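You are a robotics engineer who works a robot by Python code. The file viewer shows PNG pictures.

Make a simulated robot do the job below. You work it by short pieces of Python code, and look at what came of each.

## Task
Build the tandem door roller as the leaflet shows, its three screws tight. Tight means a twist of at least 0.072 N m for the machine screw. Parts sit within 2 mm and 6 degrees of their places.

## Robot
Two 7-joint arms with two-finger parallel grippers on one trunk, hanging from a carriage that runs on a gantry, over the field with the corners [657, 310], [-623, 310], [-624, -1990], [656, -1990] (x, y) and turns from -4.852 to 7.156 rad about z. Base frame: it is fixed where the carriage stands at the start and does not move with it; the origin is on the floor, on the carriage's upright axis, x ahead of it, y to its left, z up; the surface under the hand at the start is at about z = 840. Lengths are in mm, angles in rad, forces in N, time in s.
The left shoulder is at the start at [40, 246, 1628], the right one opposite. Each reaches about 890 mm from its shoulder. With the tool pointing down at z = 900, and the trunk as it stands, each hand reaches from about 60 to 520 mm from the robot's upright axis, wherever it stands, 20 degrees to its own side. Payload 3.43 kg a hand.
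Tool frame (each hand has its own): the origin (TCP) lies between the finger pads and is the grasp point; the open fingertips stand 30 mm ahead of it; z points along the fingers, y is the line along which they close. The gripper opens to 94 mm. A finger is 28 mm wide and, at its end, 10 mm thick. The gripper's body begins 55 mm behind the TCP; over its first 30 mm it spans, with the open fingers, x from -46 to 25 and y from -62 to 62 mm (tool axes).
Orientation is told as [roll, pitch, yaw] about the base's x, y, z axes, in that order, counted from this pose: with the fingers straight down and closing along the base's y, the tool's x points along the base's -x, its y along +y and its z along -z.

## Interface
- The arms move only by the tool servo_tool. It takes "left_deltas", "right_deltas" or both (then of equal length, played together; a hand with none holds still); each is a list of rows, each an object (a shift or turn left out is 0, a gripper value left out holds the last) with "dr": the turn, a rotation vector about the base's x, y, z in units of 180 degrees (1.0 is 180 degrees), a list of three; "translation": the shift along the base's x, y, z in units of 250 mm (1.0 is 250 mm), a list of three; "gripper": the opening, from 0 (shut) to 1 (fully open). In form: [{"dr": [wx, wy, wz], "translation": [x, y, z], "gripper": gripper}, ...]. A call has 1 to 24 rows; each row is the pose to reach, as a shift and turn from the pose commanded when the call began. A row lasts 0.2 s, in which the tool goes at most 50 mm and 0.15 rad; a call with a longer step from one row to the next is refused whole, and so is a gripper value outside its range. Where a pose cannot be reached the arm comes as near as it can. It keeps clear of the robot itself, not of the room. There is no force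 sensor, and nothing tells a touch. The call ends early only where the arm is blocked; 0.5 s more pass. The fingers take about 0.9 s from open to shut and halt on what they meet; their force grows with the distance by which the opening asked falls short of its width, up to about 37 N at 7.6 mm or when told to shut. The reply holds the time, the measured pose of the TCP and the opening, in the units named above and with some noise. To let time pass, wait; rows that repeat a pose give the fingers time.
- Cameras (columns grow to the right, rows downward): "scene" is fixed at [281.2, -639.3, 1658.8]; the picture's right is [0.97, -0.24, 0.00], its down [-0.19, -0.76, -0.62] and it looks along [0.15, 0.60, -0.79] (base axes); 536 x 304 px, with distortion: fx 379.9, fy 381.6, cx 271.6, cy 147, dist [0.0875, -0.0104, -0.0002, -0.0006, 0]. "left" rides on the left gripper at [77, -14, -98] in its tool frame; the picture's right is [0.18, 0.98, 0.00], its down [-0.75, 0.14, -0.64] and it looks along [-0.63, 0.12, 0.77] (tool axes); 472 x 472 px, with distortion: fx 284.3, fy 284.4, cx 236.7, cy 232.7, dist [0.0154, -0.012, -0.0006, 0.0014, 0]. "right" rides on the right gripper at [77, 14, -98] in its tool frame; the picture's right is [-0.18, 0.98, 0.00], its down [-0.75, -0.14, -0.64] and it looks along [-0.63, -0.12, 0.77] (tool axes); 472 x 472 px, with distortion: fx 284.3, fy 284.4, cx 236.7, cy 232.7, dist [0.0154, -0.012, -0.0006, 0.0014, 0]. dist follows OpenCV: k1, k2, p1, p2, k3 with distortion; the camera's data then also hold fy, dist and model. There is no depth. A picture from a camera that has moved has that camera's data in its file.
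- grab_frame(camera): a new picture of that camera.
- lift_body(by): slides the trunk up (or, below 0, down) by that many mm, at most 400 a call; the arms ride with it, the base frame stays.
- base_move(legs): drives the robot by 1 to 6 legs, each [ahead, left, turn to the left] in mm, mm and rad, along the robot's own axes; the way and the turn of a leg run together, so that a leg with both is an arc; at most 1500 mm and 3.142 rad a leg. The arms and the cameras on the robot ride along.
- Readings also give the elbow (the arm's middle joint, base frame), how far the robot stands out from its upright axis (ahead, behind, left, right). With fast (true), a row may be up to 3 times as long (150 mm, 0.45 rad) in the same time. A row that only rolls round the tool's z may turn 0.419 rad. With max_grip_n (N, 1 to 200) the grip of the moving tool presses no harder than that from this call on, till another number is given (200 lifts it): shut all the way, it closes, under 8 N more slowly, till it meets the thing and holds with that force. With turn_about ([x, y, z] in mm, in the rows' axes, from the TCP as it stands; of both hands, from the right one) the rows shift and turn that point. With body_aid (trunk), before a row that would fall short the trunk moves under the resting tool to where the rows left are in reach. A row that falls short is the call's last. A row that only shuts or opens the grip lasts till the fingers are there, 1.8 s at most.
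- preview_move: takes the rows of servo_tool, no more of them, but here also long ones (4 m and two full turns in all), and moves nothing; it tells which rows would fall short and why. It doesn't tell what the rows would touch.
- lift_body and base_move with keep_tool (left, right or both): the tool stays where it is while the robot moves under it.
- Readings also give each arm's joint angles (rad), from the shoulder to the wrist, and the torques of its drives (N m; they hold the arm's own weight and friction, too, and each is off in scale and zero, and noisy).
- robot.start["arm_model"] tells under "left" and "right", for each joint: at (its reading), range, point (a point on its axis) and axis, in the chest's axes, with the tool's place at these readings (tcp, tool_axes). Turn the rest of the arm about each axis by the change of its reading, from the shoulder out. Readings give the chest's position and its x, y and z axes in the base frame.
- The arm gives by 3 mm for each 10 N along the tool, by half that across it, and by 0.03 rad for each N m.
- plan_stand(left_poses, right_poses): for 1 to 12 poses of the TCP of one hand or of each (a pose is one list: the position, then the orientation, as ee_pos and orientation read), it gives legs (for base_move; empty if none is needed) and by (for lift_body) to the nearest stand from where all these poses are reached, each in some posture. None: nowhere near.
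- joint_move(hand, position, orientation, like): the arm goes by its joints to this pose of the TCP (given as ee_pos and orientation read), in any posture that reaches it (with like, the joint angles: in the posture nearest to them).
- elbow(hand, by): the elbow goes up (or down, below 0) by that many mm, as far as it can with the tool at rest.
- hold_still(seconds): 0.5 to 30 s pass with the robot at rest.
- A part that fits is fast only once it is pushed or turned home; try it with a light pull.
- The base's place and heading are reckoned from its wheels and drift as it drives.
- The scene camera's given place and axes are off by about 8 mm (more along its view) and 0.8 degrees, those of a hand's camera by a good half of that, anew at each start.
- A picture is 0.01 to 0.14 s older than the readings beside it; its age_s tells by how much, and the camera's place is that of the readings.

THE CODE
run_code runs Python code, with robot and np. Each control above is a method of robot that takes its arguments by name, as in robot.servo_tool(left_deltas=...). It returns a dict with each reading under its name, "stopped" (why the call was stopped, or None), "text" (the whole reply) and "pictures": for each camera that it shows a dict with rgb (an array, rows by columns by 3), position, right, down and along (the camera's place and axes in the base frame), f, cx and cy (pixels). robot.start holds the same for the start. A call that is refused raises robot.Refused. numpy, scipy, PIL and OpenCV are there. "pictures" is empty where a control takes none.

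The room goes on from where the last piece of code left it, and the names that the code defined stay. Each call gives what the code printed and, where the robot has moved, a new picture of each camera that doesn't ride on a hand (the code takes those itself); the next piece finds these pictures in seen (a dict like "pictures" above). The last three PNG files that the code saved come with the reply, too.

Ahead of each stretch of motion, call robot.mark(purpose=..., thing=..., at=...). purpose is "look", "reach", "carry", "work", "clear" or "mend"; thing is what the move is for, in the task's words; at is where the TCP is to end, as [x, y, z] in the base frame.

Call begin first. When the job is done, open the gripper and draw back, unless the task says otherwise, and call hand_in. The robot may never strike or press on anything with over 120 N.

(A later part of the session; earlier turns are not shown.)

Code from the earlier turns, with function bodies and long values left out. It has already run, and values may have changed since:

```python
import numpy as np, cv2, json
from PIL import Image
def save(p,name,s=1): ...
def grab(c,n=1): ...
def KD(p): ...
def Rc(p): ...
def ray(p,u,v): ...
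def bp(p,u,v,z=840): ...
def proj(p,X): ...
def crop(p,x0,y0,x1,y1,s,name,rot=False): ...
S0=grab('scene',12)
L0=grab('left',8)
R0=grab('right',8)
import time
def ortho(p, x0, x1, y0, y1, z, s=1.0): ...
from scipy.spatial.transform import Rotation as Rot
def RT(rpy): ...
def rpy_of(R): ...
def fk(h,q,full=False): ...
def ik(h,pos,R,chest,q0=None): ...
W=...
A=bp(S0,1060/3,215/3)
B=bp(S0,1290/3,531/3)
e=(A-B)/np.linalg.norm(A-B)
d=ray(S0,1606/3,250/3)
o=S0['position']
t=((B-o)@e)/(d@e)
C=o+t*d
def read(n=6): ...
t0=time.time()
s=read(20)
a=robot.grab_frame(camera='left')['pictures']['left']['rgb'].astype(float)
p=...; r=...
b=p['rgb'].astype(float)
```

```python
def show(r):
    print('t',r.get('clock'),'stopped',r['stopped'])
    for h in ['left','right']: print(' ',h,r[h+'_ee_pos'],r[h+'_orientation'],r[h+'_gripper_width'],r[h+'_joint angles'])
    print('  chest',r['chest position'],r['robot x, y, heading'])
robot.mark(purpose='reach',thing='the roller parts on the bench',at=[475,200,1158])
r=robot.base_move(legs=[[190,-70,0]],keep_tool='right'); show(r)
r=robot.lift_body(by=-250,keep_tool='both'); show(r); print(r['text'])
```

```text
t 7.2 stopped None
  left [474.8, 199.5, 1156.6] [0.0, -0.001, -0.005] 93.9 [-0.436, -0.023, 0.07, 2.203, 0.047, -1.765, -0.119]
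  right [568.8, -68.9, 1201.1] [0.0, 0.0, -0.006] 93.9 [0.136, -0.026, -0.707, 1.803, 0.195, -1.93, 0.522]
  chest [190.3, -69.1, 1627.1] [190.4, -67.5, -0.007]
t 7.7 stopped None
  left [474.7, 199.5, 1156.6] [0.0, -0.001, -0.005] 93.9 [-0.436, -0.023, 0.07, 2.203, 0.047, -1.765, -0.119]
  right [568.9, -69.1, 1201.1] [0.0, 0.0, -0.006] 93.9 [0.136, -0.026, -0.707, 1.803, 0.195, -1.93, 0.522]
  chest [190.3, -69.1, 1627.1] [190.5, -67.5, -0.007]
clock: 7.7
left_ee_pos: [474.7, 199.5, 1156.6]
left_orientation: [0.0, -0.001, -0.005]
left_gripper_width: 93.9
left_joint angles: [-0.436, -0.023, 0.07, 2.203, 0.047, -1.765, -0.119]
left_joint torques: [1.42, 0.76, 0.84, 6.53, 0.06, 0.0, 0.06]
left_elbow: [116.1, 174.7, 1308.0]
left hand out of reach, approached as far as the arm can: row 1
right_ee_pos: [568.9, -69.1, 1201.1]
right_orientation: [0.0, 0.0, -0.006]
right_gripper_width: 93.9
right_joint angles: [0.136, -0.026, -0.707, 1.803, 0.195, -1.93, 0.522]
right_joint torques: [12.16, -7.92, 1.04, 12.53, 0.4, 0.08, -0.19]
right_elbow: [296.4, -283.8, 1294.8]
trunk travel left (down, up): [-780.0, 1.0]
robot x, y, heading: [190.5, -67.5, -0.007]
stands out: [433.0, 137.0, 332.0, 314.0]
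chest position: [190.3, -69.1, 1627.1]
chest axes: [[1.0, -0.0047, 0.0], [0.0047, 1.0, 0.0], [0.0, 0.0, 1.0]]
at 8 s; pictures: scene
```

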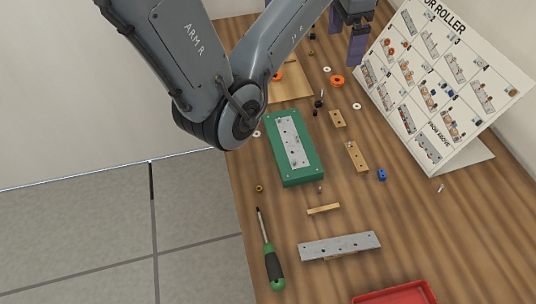

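```python
for cz in [1400,1430]:
  for z in [872,980]:
    print(cz,z)
    for h in ['left','right']:
        o=''
        for n,(x,y) in W.items():
            if (h=='left' and y<-200) or (h=='right' and y>100): continue
            q,e=ik(h,np.array([x,y,z]),RT([0,0,0]),np.array([190,-69,cz]))
            o+=f"{n}:{'X' if e>1 else (float(round(q[1],1)),float(round(q[3],1)),float(round(q[5],1)))} "
        print(' ',h,o)
```

```text
1400 872
  left spacerA:(-0.1, 1.8, -1.7) brushA:(0.1, 1.3, -1.6) bushA:(0.0, 1.5, -1.6) washA:(0.0, 1.5, -1.6) wheelB:(0.0, 1.5, -1.6) pinA:(-0.2, 2.2, -1.5) screwA:(0.0, 1.7, -1.7) washC:(-0.1, 1.3, -1.6) washD:(0.4, 2.1, -1.6) spacerC:(0.6, 2.2, -1.5) bushB:(0.1, 1.8, -1.7) pinB:(-0.2, 1.4, -1.6) blue:(-0.3, 0.8, -1.4) screwC:(-0.1, 1.4, -1.6) fixL:(0.2, 2.0, -1.6) fixR:(0.1, 1.7, -1.7) 
  right washC:X washD:(0.0, 1.7, -1.7) spacerC:(0.0, 1.7, -1.7) bushB:(0.4, 2.1, -1.6) pinB:(0.1, 1.9, -1.6) blue:(-0.1, 1.4, -1.6) screwB:(-0.0, 1.0, -1.5) screwC:(-0.1, 1.4, -1.6) top:(0.0, 2.0, -1.6) sd:(-0.1, 2.2, -1.4) fixL:(-0.1, 1.5, -1.6) fixR:(0.1, 1.8, -1.7) 
1400 980
  left spacerA:X brushA:(0.2, 1.6, -1.9) bushA:(0.1, 1.8, -1.9) washA:(0.1, 1.7, -1.9) wheelB:(0.1, 1.7, -1.9) pinA:(0.2, 2.5, -1.8) screwA:(-0.0, 1.9, -2.0) washC:(-0.0, 1.6, -1.9) washD:(0.4, 2.4, -1.9) spacerC:X bushB:X pinB:(-0.2, 1.7, -1.9) blue:(-0.4, 1.2, -1.8) screwC:(-0.1, 1.6, -1.9) fixL:(0.3, 2.2, -2.0) fixR:X 
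  right washC:X washD:(-0.0, 2.0, -2.0) spacerC:(-0.0, 1.9, -2.0) bushB:(0.5, 2.4, -1.9) pinB:(0.1, 2.2, -2.0) blue:(-0.0, 1.7, -1.9) screwB:(-0.0, 1.3, -1.8) screwC:(-0.1, 1.7, -1.9) top:(0.2, 2.3, -2.0) sd:X fixL:(-0.1, 1.7, -1.9) fixR:X 
1430 872
  left spacerA:(-0.1, 1.7, -1.6) brushA:(0.2, 1.2, -1.5) bushA:(0.0, 1.4, -1.6) washA:(0.0, 1.4, -1.6) wheelB:(0.0, 1.4, -1.5) pinA:(-0.2, 2.1, -1.4) screwA:(0.0, 1.6, -1.6) washC:(-0.1, 1.2, -1.5) washD:(0.3, 2.0, -1.5) spacerC:(0.5, 2.1, -1.4) bushB:(0.1, 1.7, -1.6) pinB:(-0.2, 1.3, -1.5) blue:(-0.4, 0.6, -1.3) screwC:(-0.1, 1.3, -1.5) fixL:(0.1, 1.9, -1.6) fixR:(0.1, 1.7, -1.6) 
  right washC:X washD:(0.0, 1.6, -1.6) spacerC:(0.0, 1.6, -1.6) bushB:(0.4, 2.0, -1.5) pinB:(0.1, 1.8, -1.6) blue:(-0.1, 1.3, -1.5) screwB:(-0.0, 0.8, -1.4) screwC:(-0.1, 1.3, -1.5) top:(-0.0, 1.9, -1.5) sd:(-0.1, 2.2, -1.3) fixL:(-0.2, 1.4, -1.5) fixR:(0.1, 1.7, -1.6) 
1430 980
  left spacerA:(-0.0, 2.0, -1.9) brushA:(0.1, 1.5, -1.8) bushA:(0.1, 1.7, -1.9) washA:(0.1, 1.7, -1.8) wheelB:(0.0, 1.6, -1.8) pinA:(0.1, 2.4, -1.7) screwA:(0.1, 1.9, -1.9) washC:(-0.0, 1.5, -1.8) washD:(0.4, 2.3, -1.8) spacerC:(0.6, 2.4, -1.7) bushB:(0.1, 2.0, -1.9) pinB:(-0.1, 1.6, -1.8) blue:(-0.4, 1.1, -1.7) screwC:(-0.1, 1.6, -1.8) fixL:(0.3, 2.2, -1.9) fixR:(0.1, 1.9, -1.9) 
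  right washC:X washD:(0.0, 1.9, -1.9) spacerC:(0.0, 1.9, -1.9) bushB:(0.5, 2.3, -1.8) pinB:(0.2, 2.1, -1.9) blue:(-0.0, 1.6, -1.8) screwB:(-0.0, 1.2, -1.7) screwC:(-0.1, 1.6, -1.8) top:(0.2, 2.2, -1.9) sd:(0.7, 2.5, -1.7) fixL:(-0.1, 1.7, -1.8) fixR:(0.2, 2.0, -1.9)
at 8 s; pictures: none, as the robot has not moved
```

```python
robot.mark(purpose='reach',thing='the roller parts on the bench',at=[475,200,982])
r=robot.lift_body(by=-175); show(r)
LOG=[]   # all hand pictures with readings
LAST=r
def snap(h,n=4,tag=''):
    p=grab(h,n); p['tcp']=np.array(LAST[h+'_ee_pos']); p['rpy']=np.array(LAST[h+'_orientation']); p['w']=LAST[h+'_gripper_width']; p['q']=LAST[h+'_joint angles']; p['tag']=tag; p['id']=len(LOG)
    LOG.append(p); return p
def view(p,name,s=2,box=(0,0,472,320)):
    x0,y0,x1,y1=box
    Image.fromarray(p['rgb'][y0:y1,x0:x1]).resize(((x1-x0)*s,(y1-y0)*s),Image.BICUBIC).save(name)
for p,h in ((L0,'left'),(R0,'right')):
    p['tcp']=np.array(robot.start[h+'_ee_pos']); p['rpy']=np.array(robot.start[h+'_orientation']); p['tag']='start'; p['id']=len(LOG); LOG.append(p)
a=snap('left'); b=snap('right')
view(a,'a.png',3); view(b,'b.png',3)
for p in LOG: print(p['cam'],RT(p['rpy']).T@(p['position']-p['tcp']), (RT(p['rpy']).T@Rc(p)).round(4).T.ravel())
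```

```text
t 10.4 stopped None
  left [474.6, 199.9, 981.7] [0.0, -0.001, -0.005] 93.9 [-0.436, -0.021, 0.068, 2.204, 0.049, -1.768, -0.119]
  right [568.1, -68.3, 1028.1] [0.0, 0.0, -0.006] 93.9 [0.136, -0.026, -0.707, 1.806, 0.195, -1.932, 0.522]
  chest [187.8, -69.4, 1451.9] [190.5, -67.5, -0.007]
left [ 77.61822231 -14.3260079  -96.2920405 ] [ 0.1831  0.9831  0.002  -0.7547  0.1419 -0.6406 -0.63    0.1158  0.7678]
right [ 77.1852614   14.58396321 -96.62936117] [-0.185   0.9827 -0.0021 -0.7535 -0.1431 -0.6417 -0.631  -0.1171  0.7669]
left [ 78.03108375 -14.39082337 -97.97808006] [ 1.862e-01  9.825e-01  1.000e-04 -7.538e-01  1.429e-01 -6.413e-01
 -6.301e-01  1.193e-01  7.672e-01]
right [ 76.5832225   13.64074895 -96.2       ] [-0.1831  0.983   0.001  -0.7534 -0.1397 -0.6426 -0.6316 -0.1184  0.7661]
at 10 s; pictures: scene, a.png, b.png
```

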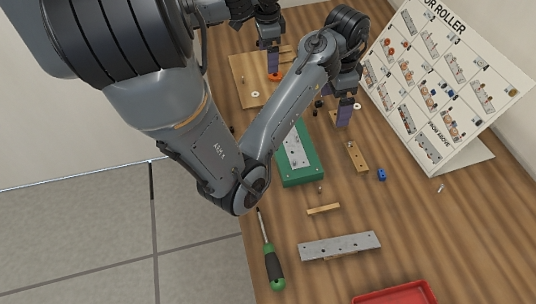

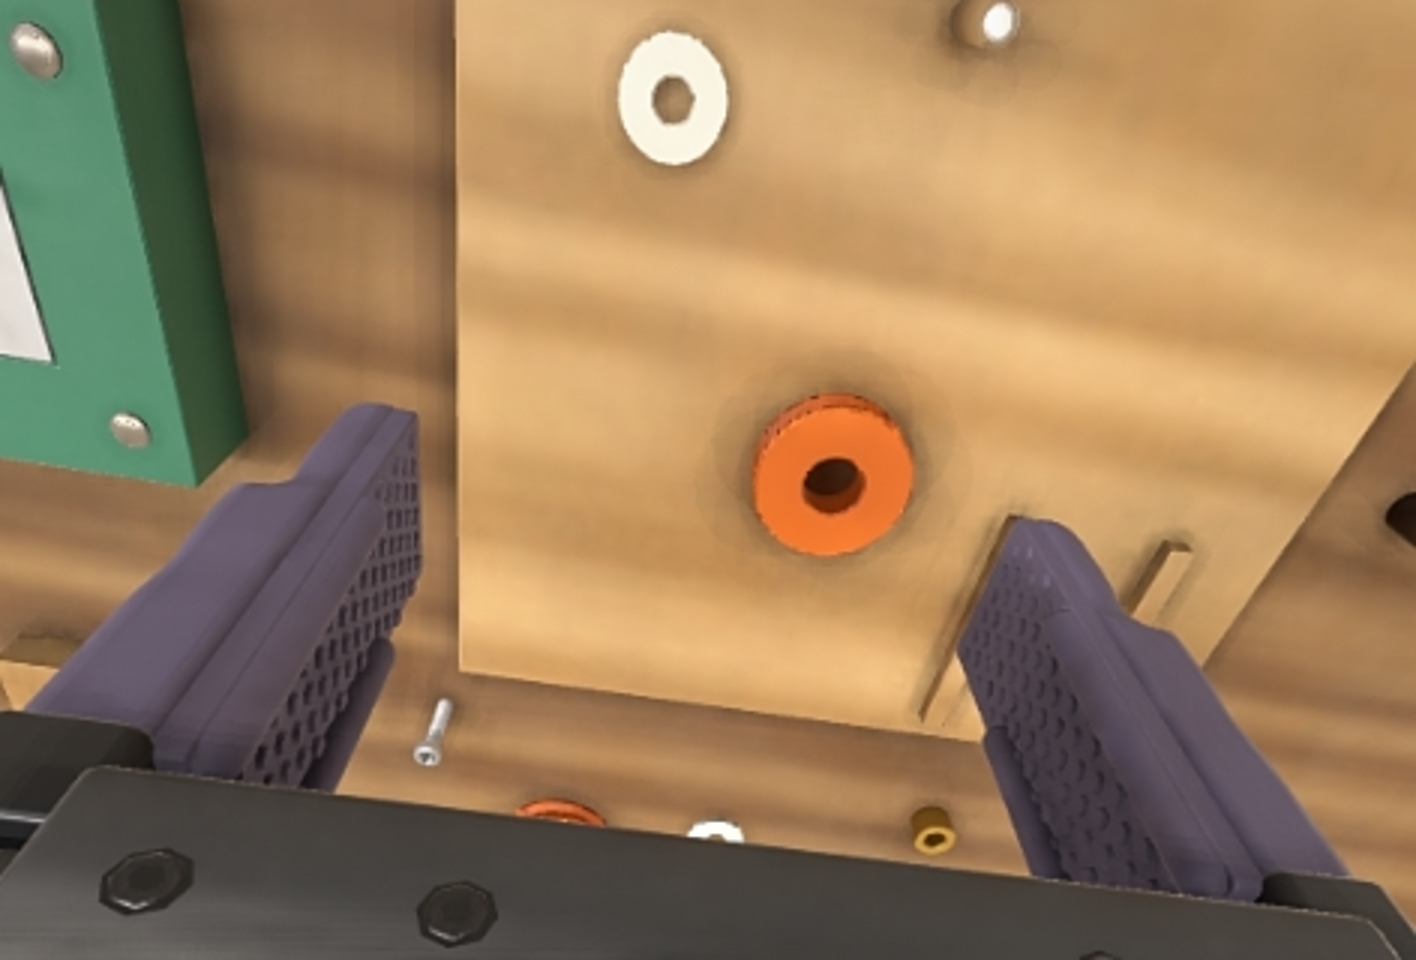

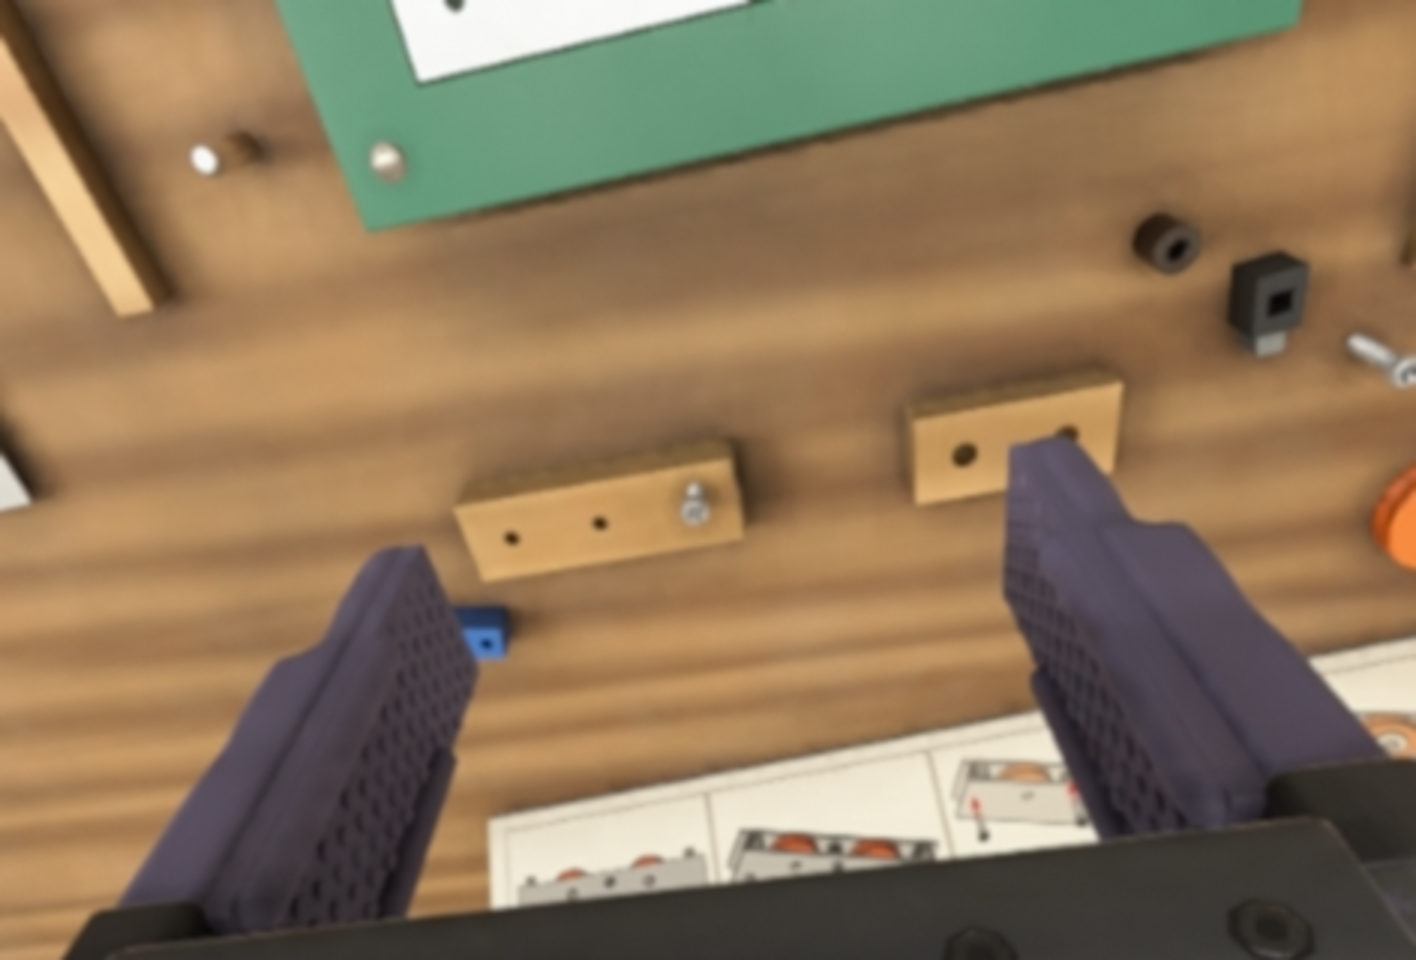

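```python
from scipy.spatial.transform import Slerp
CMD={'left':dict(p=np.array([474.7,199.7,982.0]),R=RT([0,0,-0.005]),g=1.0),'right':dict(p=np.array([568.7,-68.7,1027.0]),R=RT([0,0,-0.006]),g=1.0)}
HIST=[]
def dense(P,rad):
    P=[np.array(p,float) for p in P]; out=[P[0]]
    for i in range(1,len(P)-1):
        a,b,c=P[i-1],P[i],P[i+1]; la=np.linalg.norm(b-a); lc=np.linalg.norm(c-b)
        if la<1e-6 or lc<1e-6: continue
        r1=min(rad,la*(.5 if i>1 else .6)); r2=min(rad,lc*(.5 if i<len(P)-2 else .6))
        s=b+(a-b)/la*r1; e=b+(c-b)/lc*r2
        for t in np.linspace(0,1,12): out.append((1-t)**2*s+2*t*(1-t)*b+t*t*e)
    out.append(P[-1]); return np.array(out)
def plan(h,pts,R=None,g=None,v=45,rad=40,rf=(0,1),gf=(0,1),n=None,acc=18):
    c=CMD[h]; D=dense([c['p']]+list(pts),rad); s=np.r_[0,np.cumsum(np.linalg.norm(np.diff(D,axis=0),axis=1))]; L=s[-1]
    R=c['R'] if R is None else R; rv=Rot.from_matrix(R@c['R'].T).as_rotvec(); ang=np.linalg.norm(rv)
    def prof(n):
        k=np.arange(n)+.5; m=max(1,min(v/acc,n/2)); w=np.minimum(1,np.minimum(k,n-k)/m); return np.cumsum(w)/w.sum()
    def fr(u,f): return np.clip((u-f[0])/(f[1]-f[0]),0,1)
    N=n or 1
    while True:
        u=prof(N)
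        if np.diff(np.r_[0,u]).max()*L<=v and np.diff(np.r_[0,fr(u,rf)]).max()*ang<=0.145: break
        N+=1
    g=c['g'] if g is None else g
    return [dict(p=np.array([np.interp(x*L,s,D[:,j]) for j in range(3)]),R=Rot.from_rotvec(rv*fr(x,rf)).as_matrix()@c['R'],g=c['g']+(g-c['g'])*fr(x,gf)) for x in u]
def torows(h,ps):
    c=CMD[h]
    return [dict(translation=((q['p']-c['p'])/250).tolist(),dr=(Rot.from_matrix(q['R']@c['R'].T).as_rotvec()/np.pi).tolist(),gripper=float(np.clip(q['g'],0,1))) for q in ps]
def play(left=None,right=None,quiet=False,**kw):
    global LAST
    T={h:list(ps) for h,ps in (('left',left),('right',right)) if ps}
    N=max(len(v) for v in T.values())
    for h in T: T[h]+=[T[h][-1]]*(N-len(T[h]))
    for i in range(0,N,24):
        r=robot.servo_tool(**{h+'_deltas':torows(h,T[h][i:i+24]) for h in T},**kw); LAST=r
        for h in T:
            q=T[h][min(i+24,N)-1]; CMD[h]=dict(p=q['p'].copy(),R=q['R'].copy(),g=q['g'])
        odd=[l for l in r['text'].split('\n') if any(w in l for w in ('reach','block','short','stop','back'))]
        for h in T:
            e=np.array(r[h+'_ee_pos'])-CMD[h]['p']; er=Rot.from_matrix(RT(r[h+'_orientation'])@CMD[h]['R'].T).as_rotvec()
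            HIST.append(dict(h=h,cmd=CMD[h]['p'].copy(),R=CMD[h]['R'].copy(),e=e,er=er,t=r['clock'],tq=np.array(r[h+'_joint torques']),q=np.array(r[h+'_joint angles'])))
            if not quiet: print(f"t{r['clock']} {h} cmd {CMD[h]['p'].round(1)} err {e.round(1)} rot {er.round(3)} w {r[h+'_gripper_width']} q {r[h+'_joint angles']} chest {r['chest position'][2]}")
        if r['stopped'] or odd:
            print('!!',r['stopped'],odd); raise RuntimeError('move ended short')
    return r
def pv(h,ps):
    k=max(1,int(np.ceil(len(ps)/24))); ps=ps[::-1][::k][::-1]
    return robot.preview_move(**{h+'_deltas':torows(h,ps)})['text']
pl=plan('left',[[560,150,1060],[735,10,1100]],RT([0,-0.45,0]))
pr=plan('right',[[440,-290,1010]],RT([0,0,0]))
print(len(pl),len(pr),pv('left',pl),pv('right',pr))
```

```text
11 9 left hand would fall short: row 2, 3, 4, 5, 6, 7, 8 (row 2: the arm would meet the robot's body; short by 27.0 mm and 0.035 rad; another posture of the arm reaches the last pose; with body_aid the robot looks for a place from which the rows are in reach) right hand would fall short: row 8, 9 (row 8: the arm would meet the robot's body; short by 22.0 mm and 0.0 rad; another posture of the arm reaches the last pose; with body_aid the robot looks for a place from which the rows are in reach)
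at 10 s; pictures: scene
```

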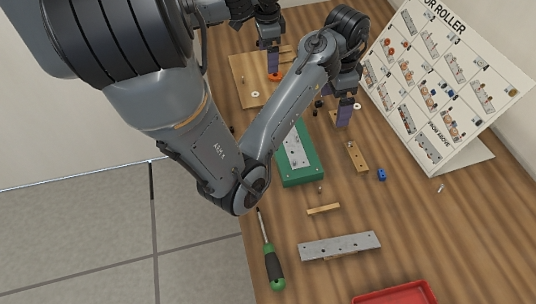

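```python
def tp(h,pts,rpy=None,**k):
    t=pv(h,plan(h,pts,None if rpy is None else RT(rpy),**k)); return t.replace('hand would fall short','').replace('with body_aid the robot looks for a place from which the rows are in reach','').replace('another posture of the arm reaches the last pose','alt')
for pt in [[480,-290,1010],[520,-290,1010],[440,-290,950],[493,-340,900],[343,-330,950],[343,-330,872],[380,-330,872],[782,-258,900],[670,-187,872],[503,-190,880],[358,-145,872]]:
    print('R',pt,tp('right',[pt]))
for pt,rpy in [([560,200,1060],None),([600,200,982],None),([735,150,1100],[0,-.45,0]),([735,100,1100],[0,-.45,0]),([400,236,900],None),([400,236,950],None),([478,412,872],None),([326,55,872],None),([326,55,930],None),([391,29,872],None),([391,129,950],None)]:
    print('L',pt,tp('left',[pt],rpy))
```

```text
R [480, -290, 1010] right : row 6, 7, 8 (row 6: the arm would meet the robot's body; short by 20.0 mm and 0.0 rad; alt; )
R [520, -290, 1010] right : row 6, 7, 8 (row 6: the arm would meet the robot's body; short by 29.0 mm and 0.0 rad; alt; )
R [440, -290, 950] every row is in reach
R [493, -340, 900] every row is in reach
R [343, -330, 950] every row is in reach
R [343, -330, 872] every row is in reach
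R [380, -330, 872] every row is in reach
R [782, -258, 900] every row is in reach
R [670, -187, 872] every row is in reach
R [503, -190, 880] every row is in reach
R [358, -145, 872] every row is in reach
L [560, 200, 1060] left : row 1, 2, 3, 4 (row 1: the arm would meet the robot's body; short by 13.0 mm and 0.0 rad; alt; )
L [600, 200, 982] left : row 2, 3, 4, 5, 6 (row 2: the arm would meet the robot's body; short by 22.0 mm and 0.0 rad; alt; )
L [735, 150, 1100] every row is in reach
L [735, 100, 1100] every row is in reach
L [400, 236, 900] left : row 4 (row 4: the arm would meet the robot's body; short by 6.0 mm and 0.0 rad; alt; )
L [400, 236, 950] every row is in reach
L [478, 412, 872] every row is in reach
L [326, 55, 872] every row is in reach
L [326, 55, 930] every row is in reach
L [391, 29, 872] every row is in reach
L [391, 129, 950] every row is in reach
at 10 s; pictures: scene
```

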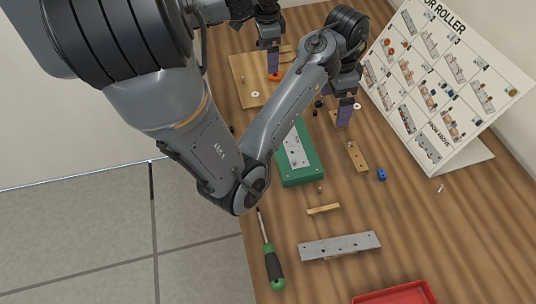

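```python
pl=plan('left',[[640,170,1060],[735,10,1100]],RT([0,-0.45,0]),rf=(0,.6))
pr=plan('right',[[480,-200,985],[430,-290,950]],RT([0,0,0]))
t=robot.preview_move(left_deltas=torows('left',pl),right_deltas=torows('right',pr+[pr[-1]]*(len(pl)-len(pr))))['text']; print(len(pl),len(pr),t)
if t=='every row is in reach':
    robot.mark(purpose='look',thing='leaflet',at=[735,10,1100])
    play(pl,pr)
    a=snap('left'); b=snap('right')
    Image.fromarray(a['rgb'][0:310]).rotate(180).resize((472*4,310*4),Image.BICUBIC).save('a.png'); view(b,'b.png',3)
```

```text
11 9 every row is in reach
t13.1 left cmd [ 735.   10. 1100.] err [-1.7  0.1 -0.2] rot [-0.004  0.001 -0.005] w 93.9 q [0.328, 0.08, -0.527, 1.782, 0.115, -1.639, 0.422] chest 1451.8
t13.1 right cmd [ 430. -290.  950.] err [-3.   0.3  0.3] rot [ 0.001 -0.001  0.005] w 93.9 q [-0.56, 0.148, -0.206, 2.203, 0.26, -1.625, -0.017] chest 1451.8
at 13 s; pictures: scene, a.png, b.png
```

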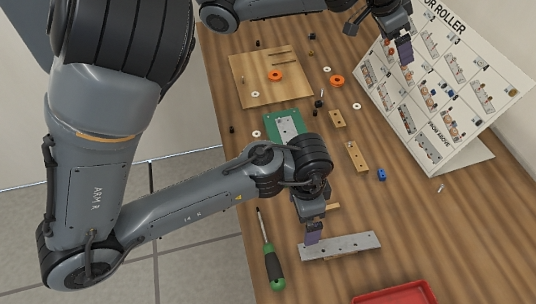

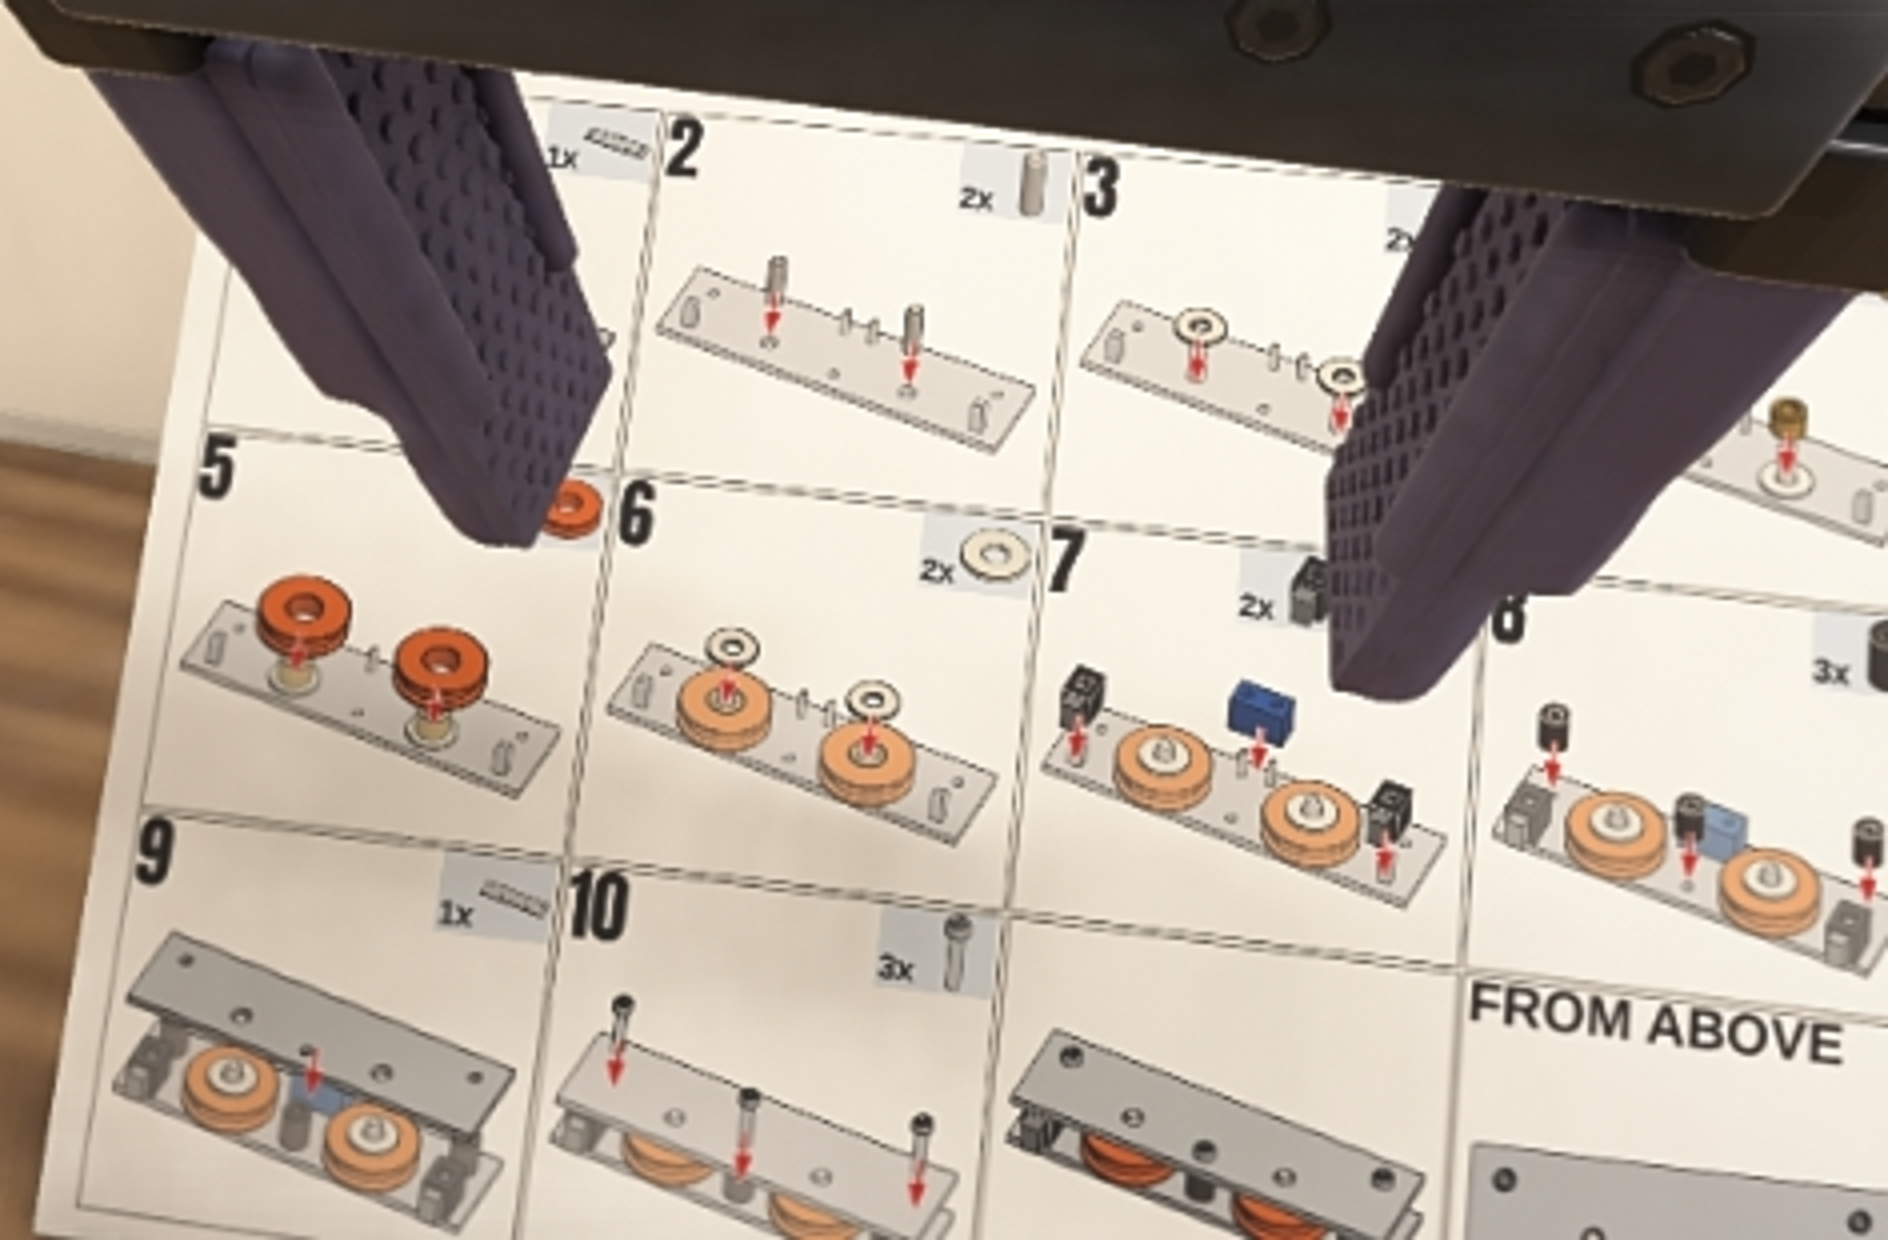

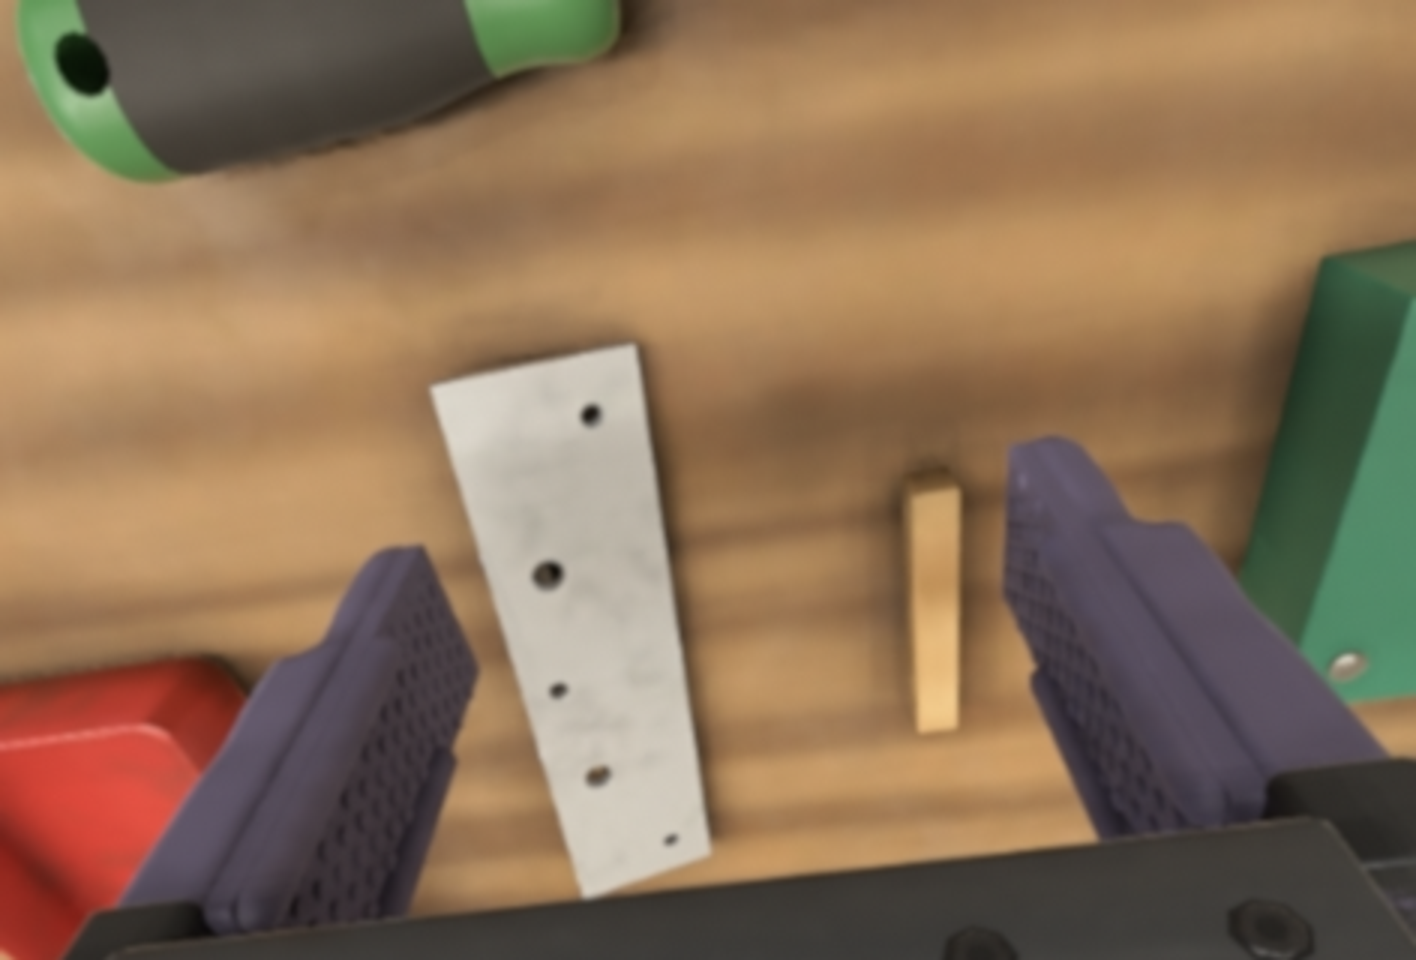

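```python
Image.fromarray(a['rgb'][0:160,0:230]).rotate(180).resize((230*7,160*7),Image.BICUBIC).save('c.png')
pl=plan('left',[[600,0,1060],[480,-5,985]],RT([0,0,0]),rf=(0.2,1))
t=pv('left',pl); print(t)
if t=='every row is in reach':
    robot.mark(purpose='look',thing='base plate',at=[480,-5,985])
    play(pl)
    a=snap('left'); view(a,'a.png',4)
```

```text
every row is in reach
t15.4 left cmd [480.  -5. 985.] err [-2.2  1.8 -0.3] rot [ 0.004 -0.    -0.005] w 93.9 q [-0.148, 0.195, -0.7, 2.059, 0.199, -1.827, 0.529] chest 1451.8
at 15 s; pictures: scene, c.png, a.png
```

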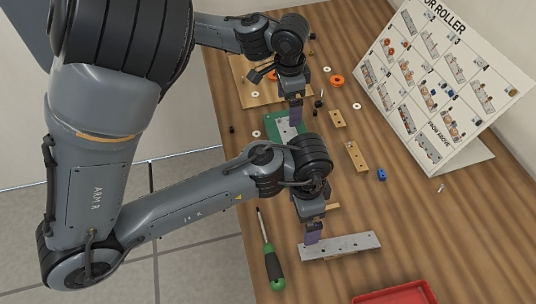

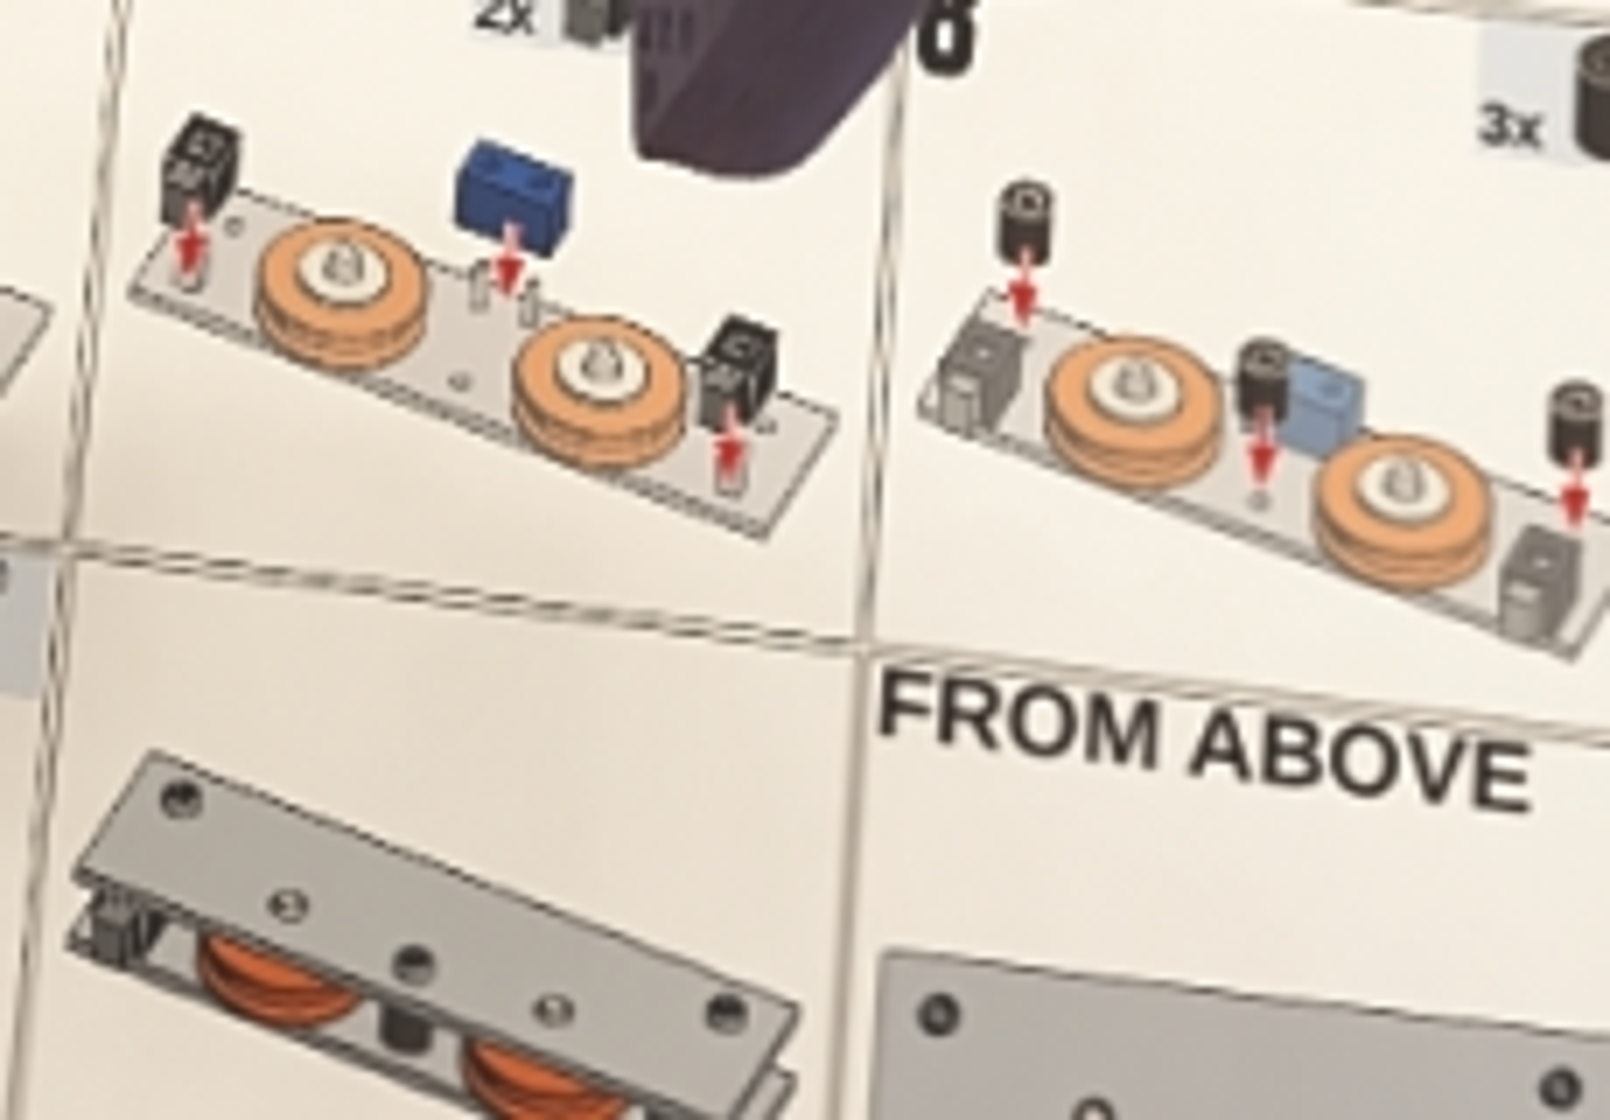

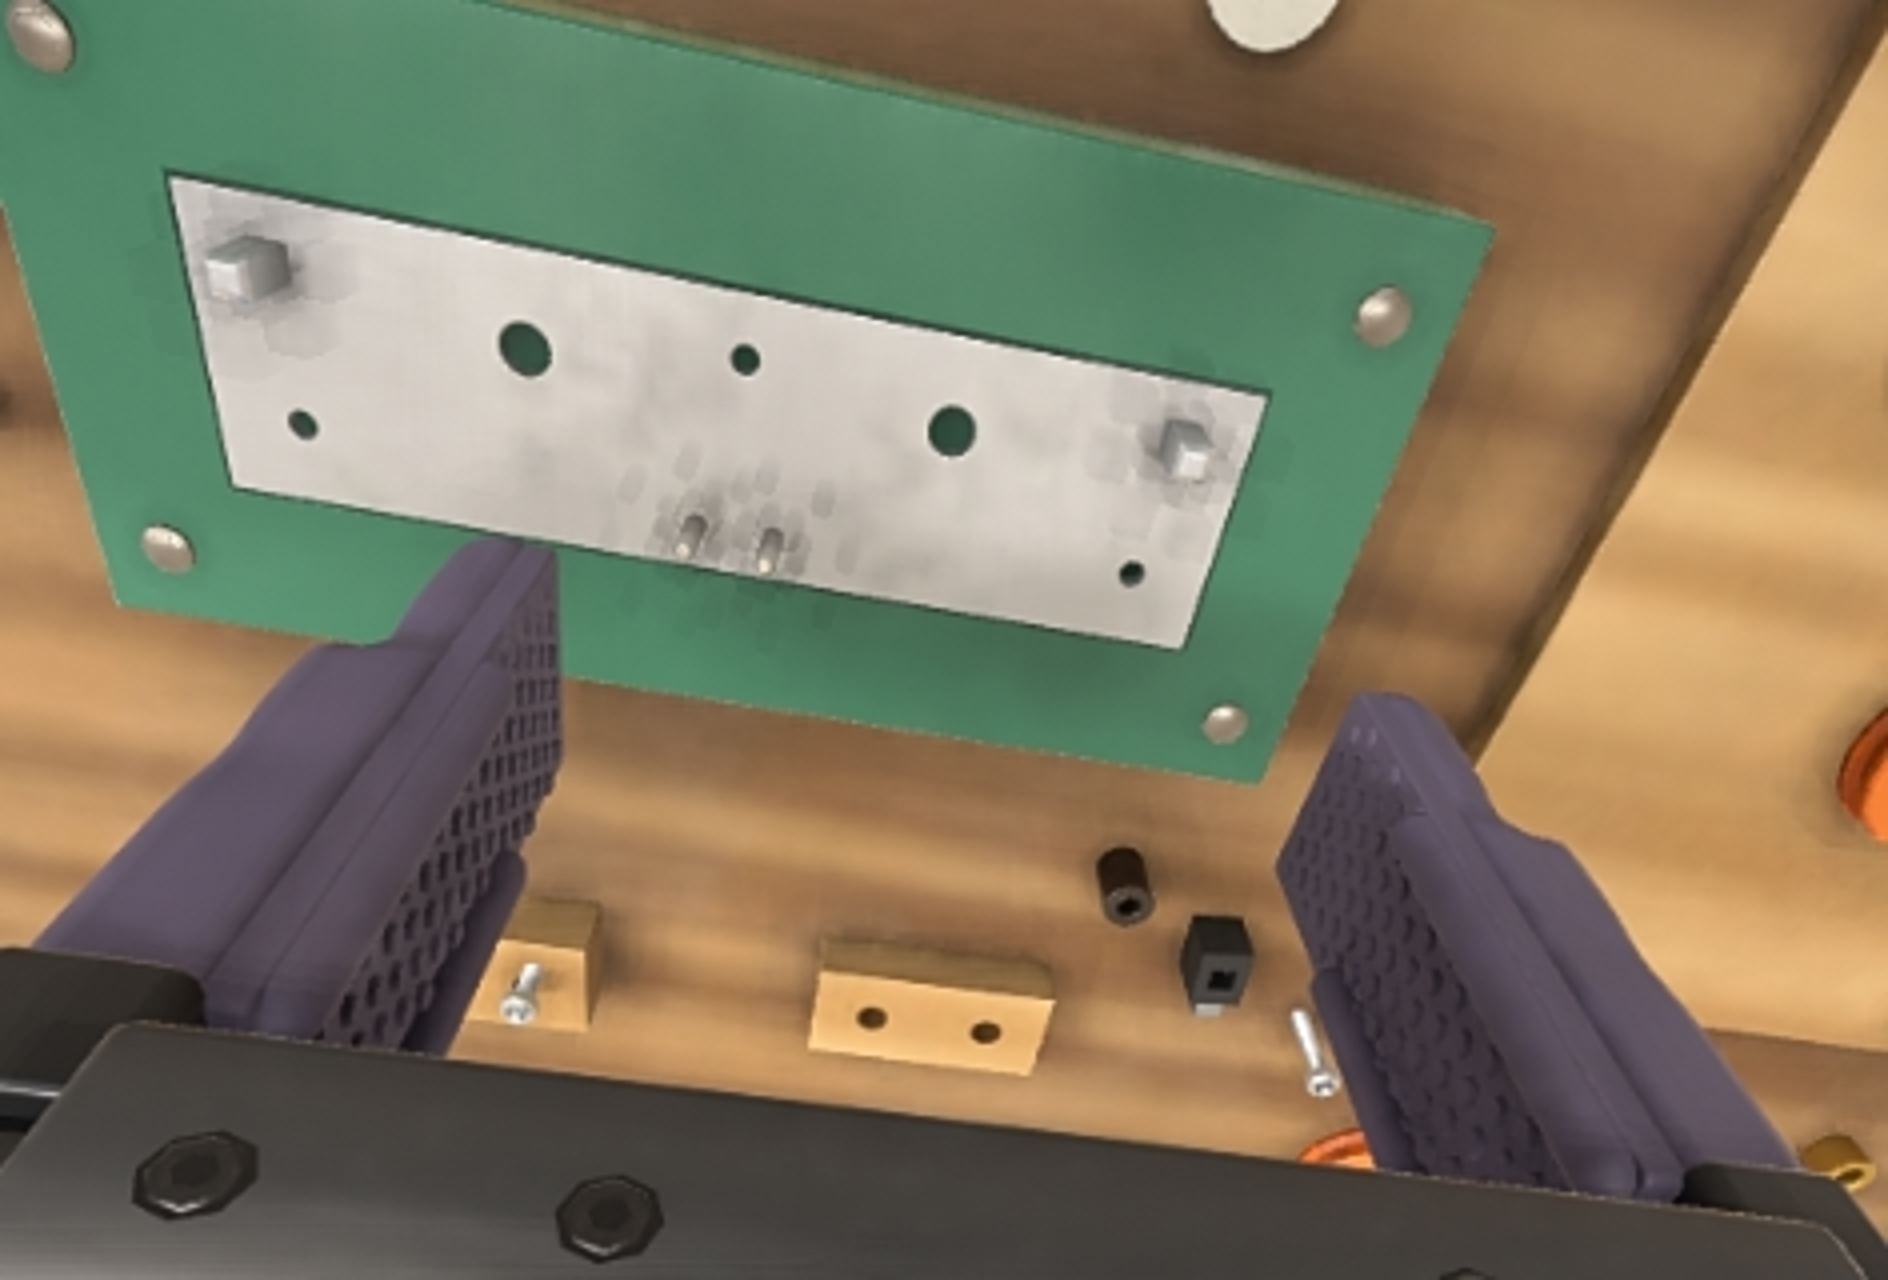

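```python
def tri(obs):
    A=np.zeros((3,3)); b=np.zeros(3); rs=[]
    for p,u,v in obs:
        d=ray(p,u,v); M=np.eye(3)-np.outer(d,d); A+=M; b+=M@p['position']; rs.append((M,p['position']))
    X=np.linalg.solve(A,b); return X,[round(float(np.linalg.norm(M@(X-o))),1) for M,o in rs]
def px(u,v,s,x0=0,y0=0): return ((u+.5)/s-.5+x0,(v+.5)/s-.5+y0)
for p in LOG: print(p['id'],p['cam'],p['tcp'],p['position'])
P0,P2,P6=LOG[0],LOG[2],LOG[6]
print('rivet near +y',tri([(P0,*px(145,322,2)),(P2,*px(37,50,3)),(P6,*px(1384,316,4))]))
print('rivet far +y',tri([(P2,*px(129,429,3)),(P6,*px(1225,723,4))]))
print('corner far +y',tri([(P2,*px(196,487,3)),(P6,*px(1260,783,4))]))
print('plate corner far +y',tri([(P2,*px(53,361,3)),(P6,*px(1183,648,4))]))
print('hole +y',tri([(P0,*px(58,345,2)),(P6,*px(952,431,4))]))
print('screwA head',tri([(P0,*px(258,509,2)),(P2,*px(427,755,3)),(P6,*px(1323,1085,4))]))
print('screwA foot',tri([(P0,*px(265,489,2)),(P2,*px(444,703,3)),(P6,*px(1299,1014,4))]))
print('pinA top',tri([(P0,*px(402,319,2)),(P2,*px(998,20,3))]))
print('washB',tri([(P0,*px(323,322,2)),(P2,*px(673,98,3))]))
print('wheelA top',tri([(P0,*px(389,422,2)),(P2,*px(834,486,3))]))
print('board corner',tri([(P0,*px(270,479,2)),(P2,*px(460,670,3))]))
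for n,(u,v) in dict(h1=(525,349),h2=(952,431),s0=(745,359),s1=(302,424),s2=(1131,573),c1=(168,175),c2=(1268,397),c3=(1183,648),c4=(233,485)).items(): print(n,bp(P6,*px(u,v,4),872).round(1))
crop(P6,20,30,190,160,9,'a.png'); crop(P6,160,70,330,200,9,'b.png'); crop(P2,200,0,370,70,9,'c.png')
```

```text
0 left [ 284.8  270.  1157.7] [ 207.1  255.5 1253.9]
1 right [ 570.7  -67.7 1202.8] [ 493.5  -53.  1299.4]
2 left [474.6 199.9 981.7] [ 396.4  185.9 1079.6]
3 right [ 568.1  -68.3 1028.1] [ 491.6  -54.2 1124.3]
4 left [ 733.3   10.1 1099.8] [ 621.6   -3.2 1154.9]
5 right [ 427.  -289.7  950.3] [ 350.8 -276.3 1046.3]
6 left [477.8  -3.2 984.7] [ 401.   -18.1 1082.2]
rivet near +y (array([429.61604697,  59.27779493, 875.80296311]), [1.6, 1.5, 0.4])
rivet far +y (array([506.00846452,  59.5291011 , 874.76968089]), [0.2, 0.2])
corner far +y (array([519.49063549,  72.255231  , 873.75853105]), [0.1, 0.1])
plate corner far +y (array([491.74443707,  45.91369575, 874.61865612]), [0.1, 0.1])
hole +y (array([458.81712346,  -6.43668934, 879.0901417 ]), [0.0, 0.0])
screwA head (array([611.89495486, 125.73446727, 869.425684  ]), [1.4, 1.4, 0.4])
screwA foot (array([610.76478878, 125.04101832, 843.00745791]), [1.6, 1.6, 0.6])
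pinA top (array([392.32349614, 238.229646  , 878.54507836]), [0.4, 0.4])
washB (array([416.33634834, 180.0782269 , 857.4471827 ]), [1.2, 1.2])
wheelA top (array([491.65454767, 236.58466538, 867.33214506]), [0.5, 0.5])
board corner (array([564.17495212, 140.06118899, 878.43036654]), [0.5, 0.5])
h1 [460.9 -79.  872. ]
h2 [460.9  -6.  872. ]
s0 [455.8 -42.6 872. ]
s1 [ 480.2 -118.   872. ]
s2 [480.   32.2 872. ]
c1 [ 445.7 -132.1  872. ]
c2 [445.8  46.6 872. ]
c3 [493.   46.7 872. ]
c4 [ 493.5 -132.2  872. ]
at 15 s; pictures: a.png, b.png, c.png
```

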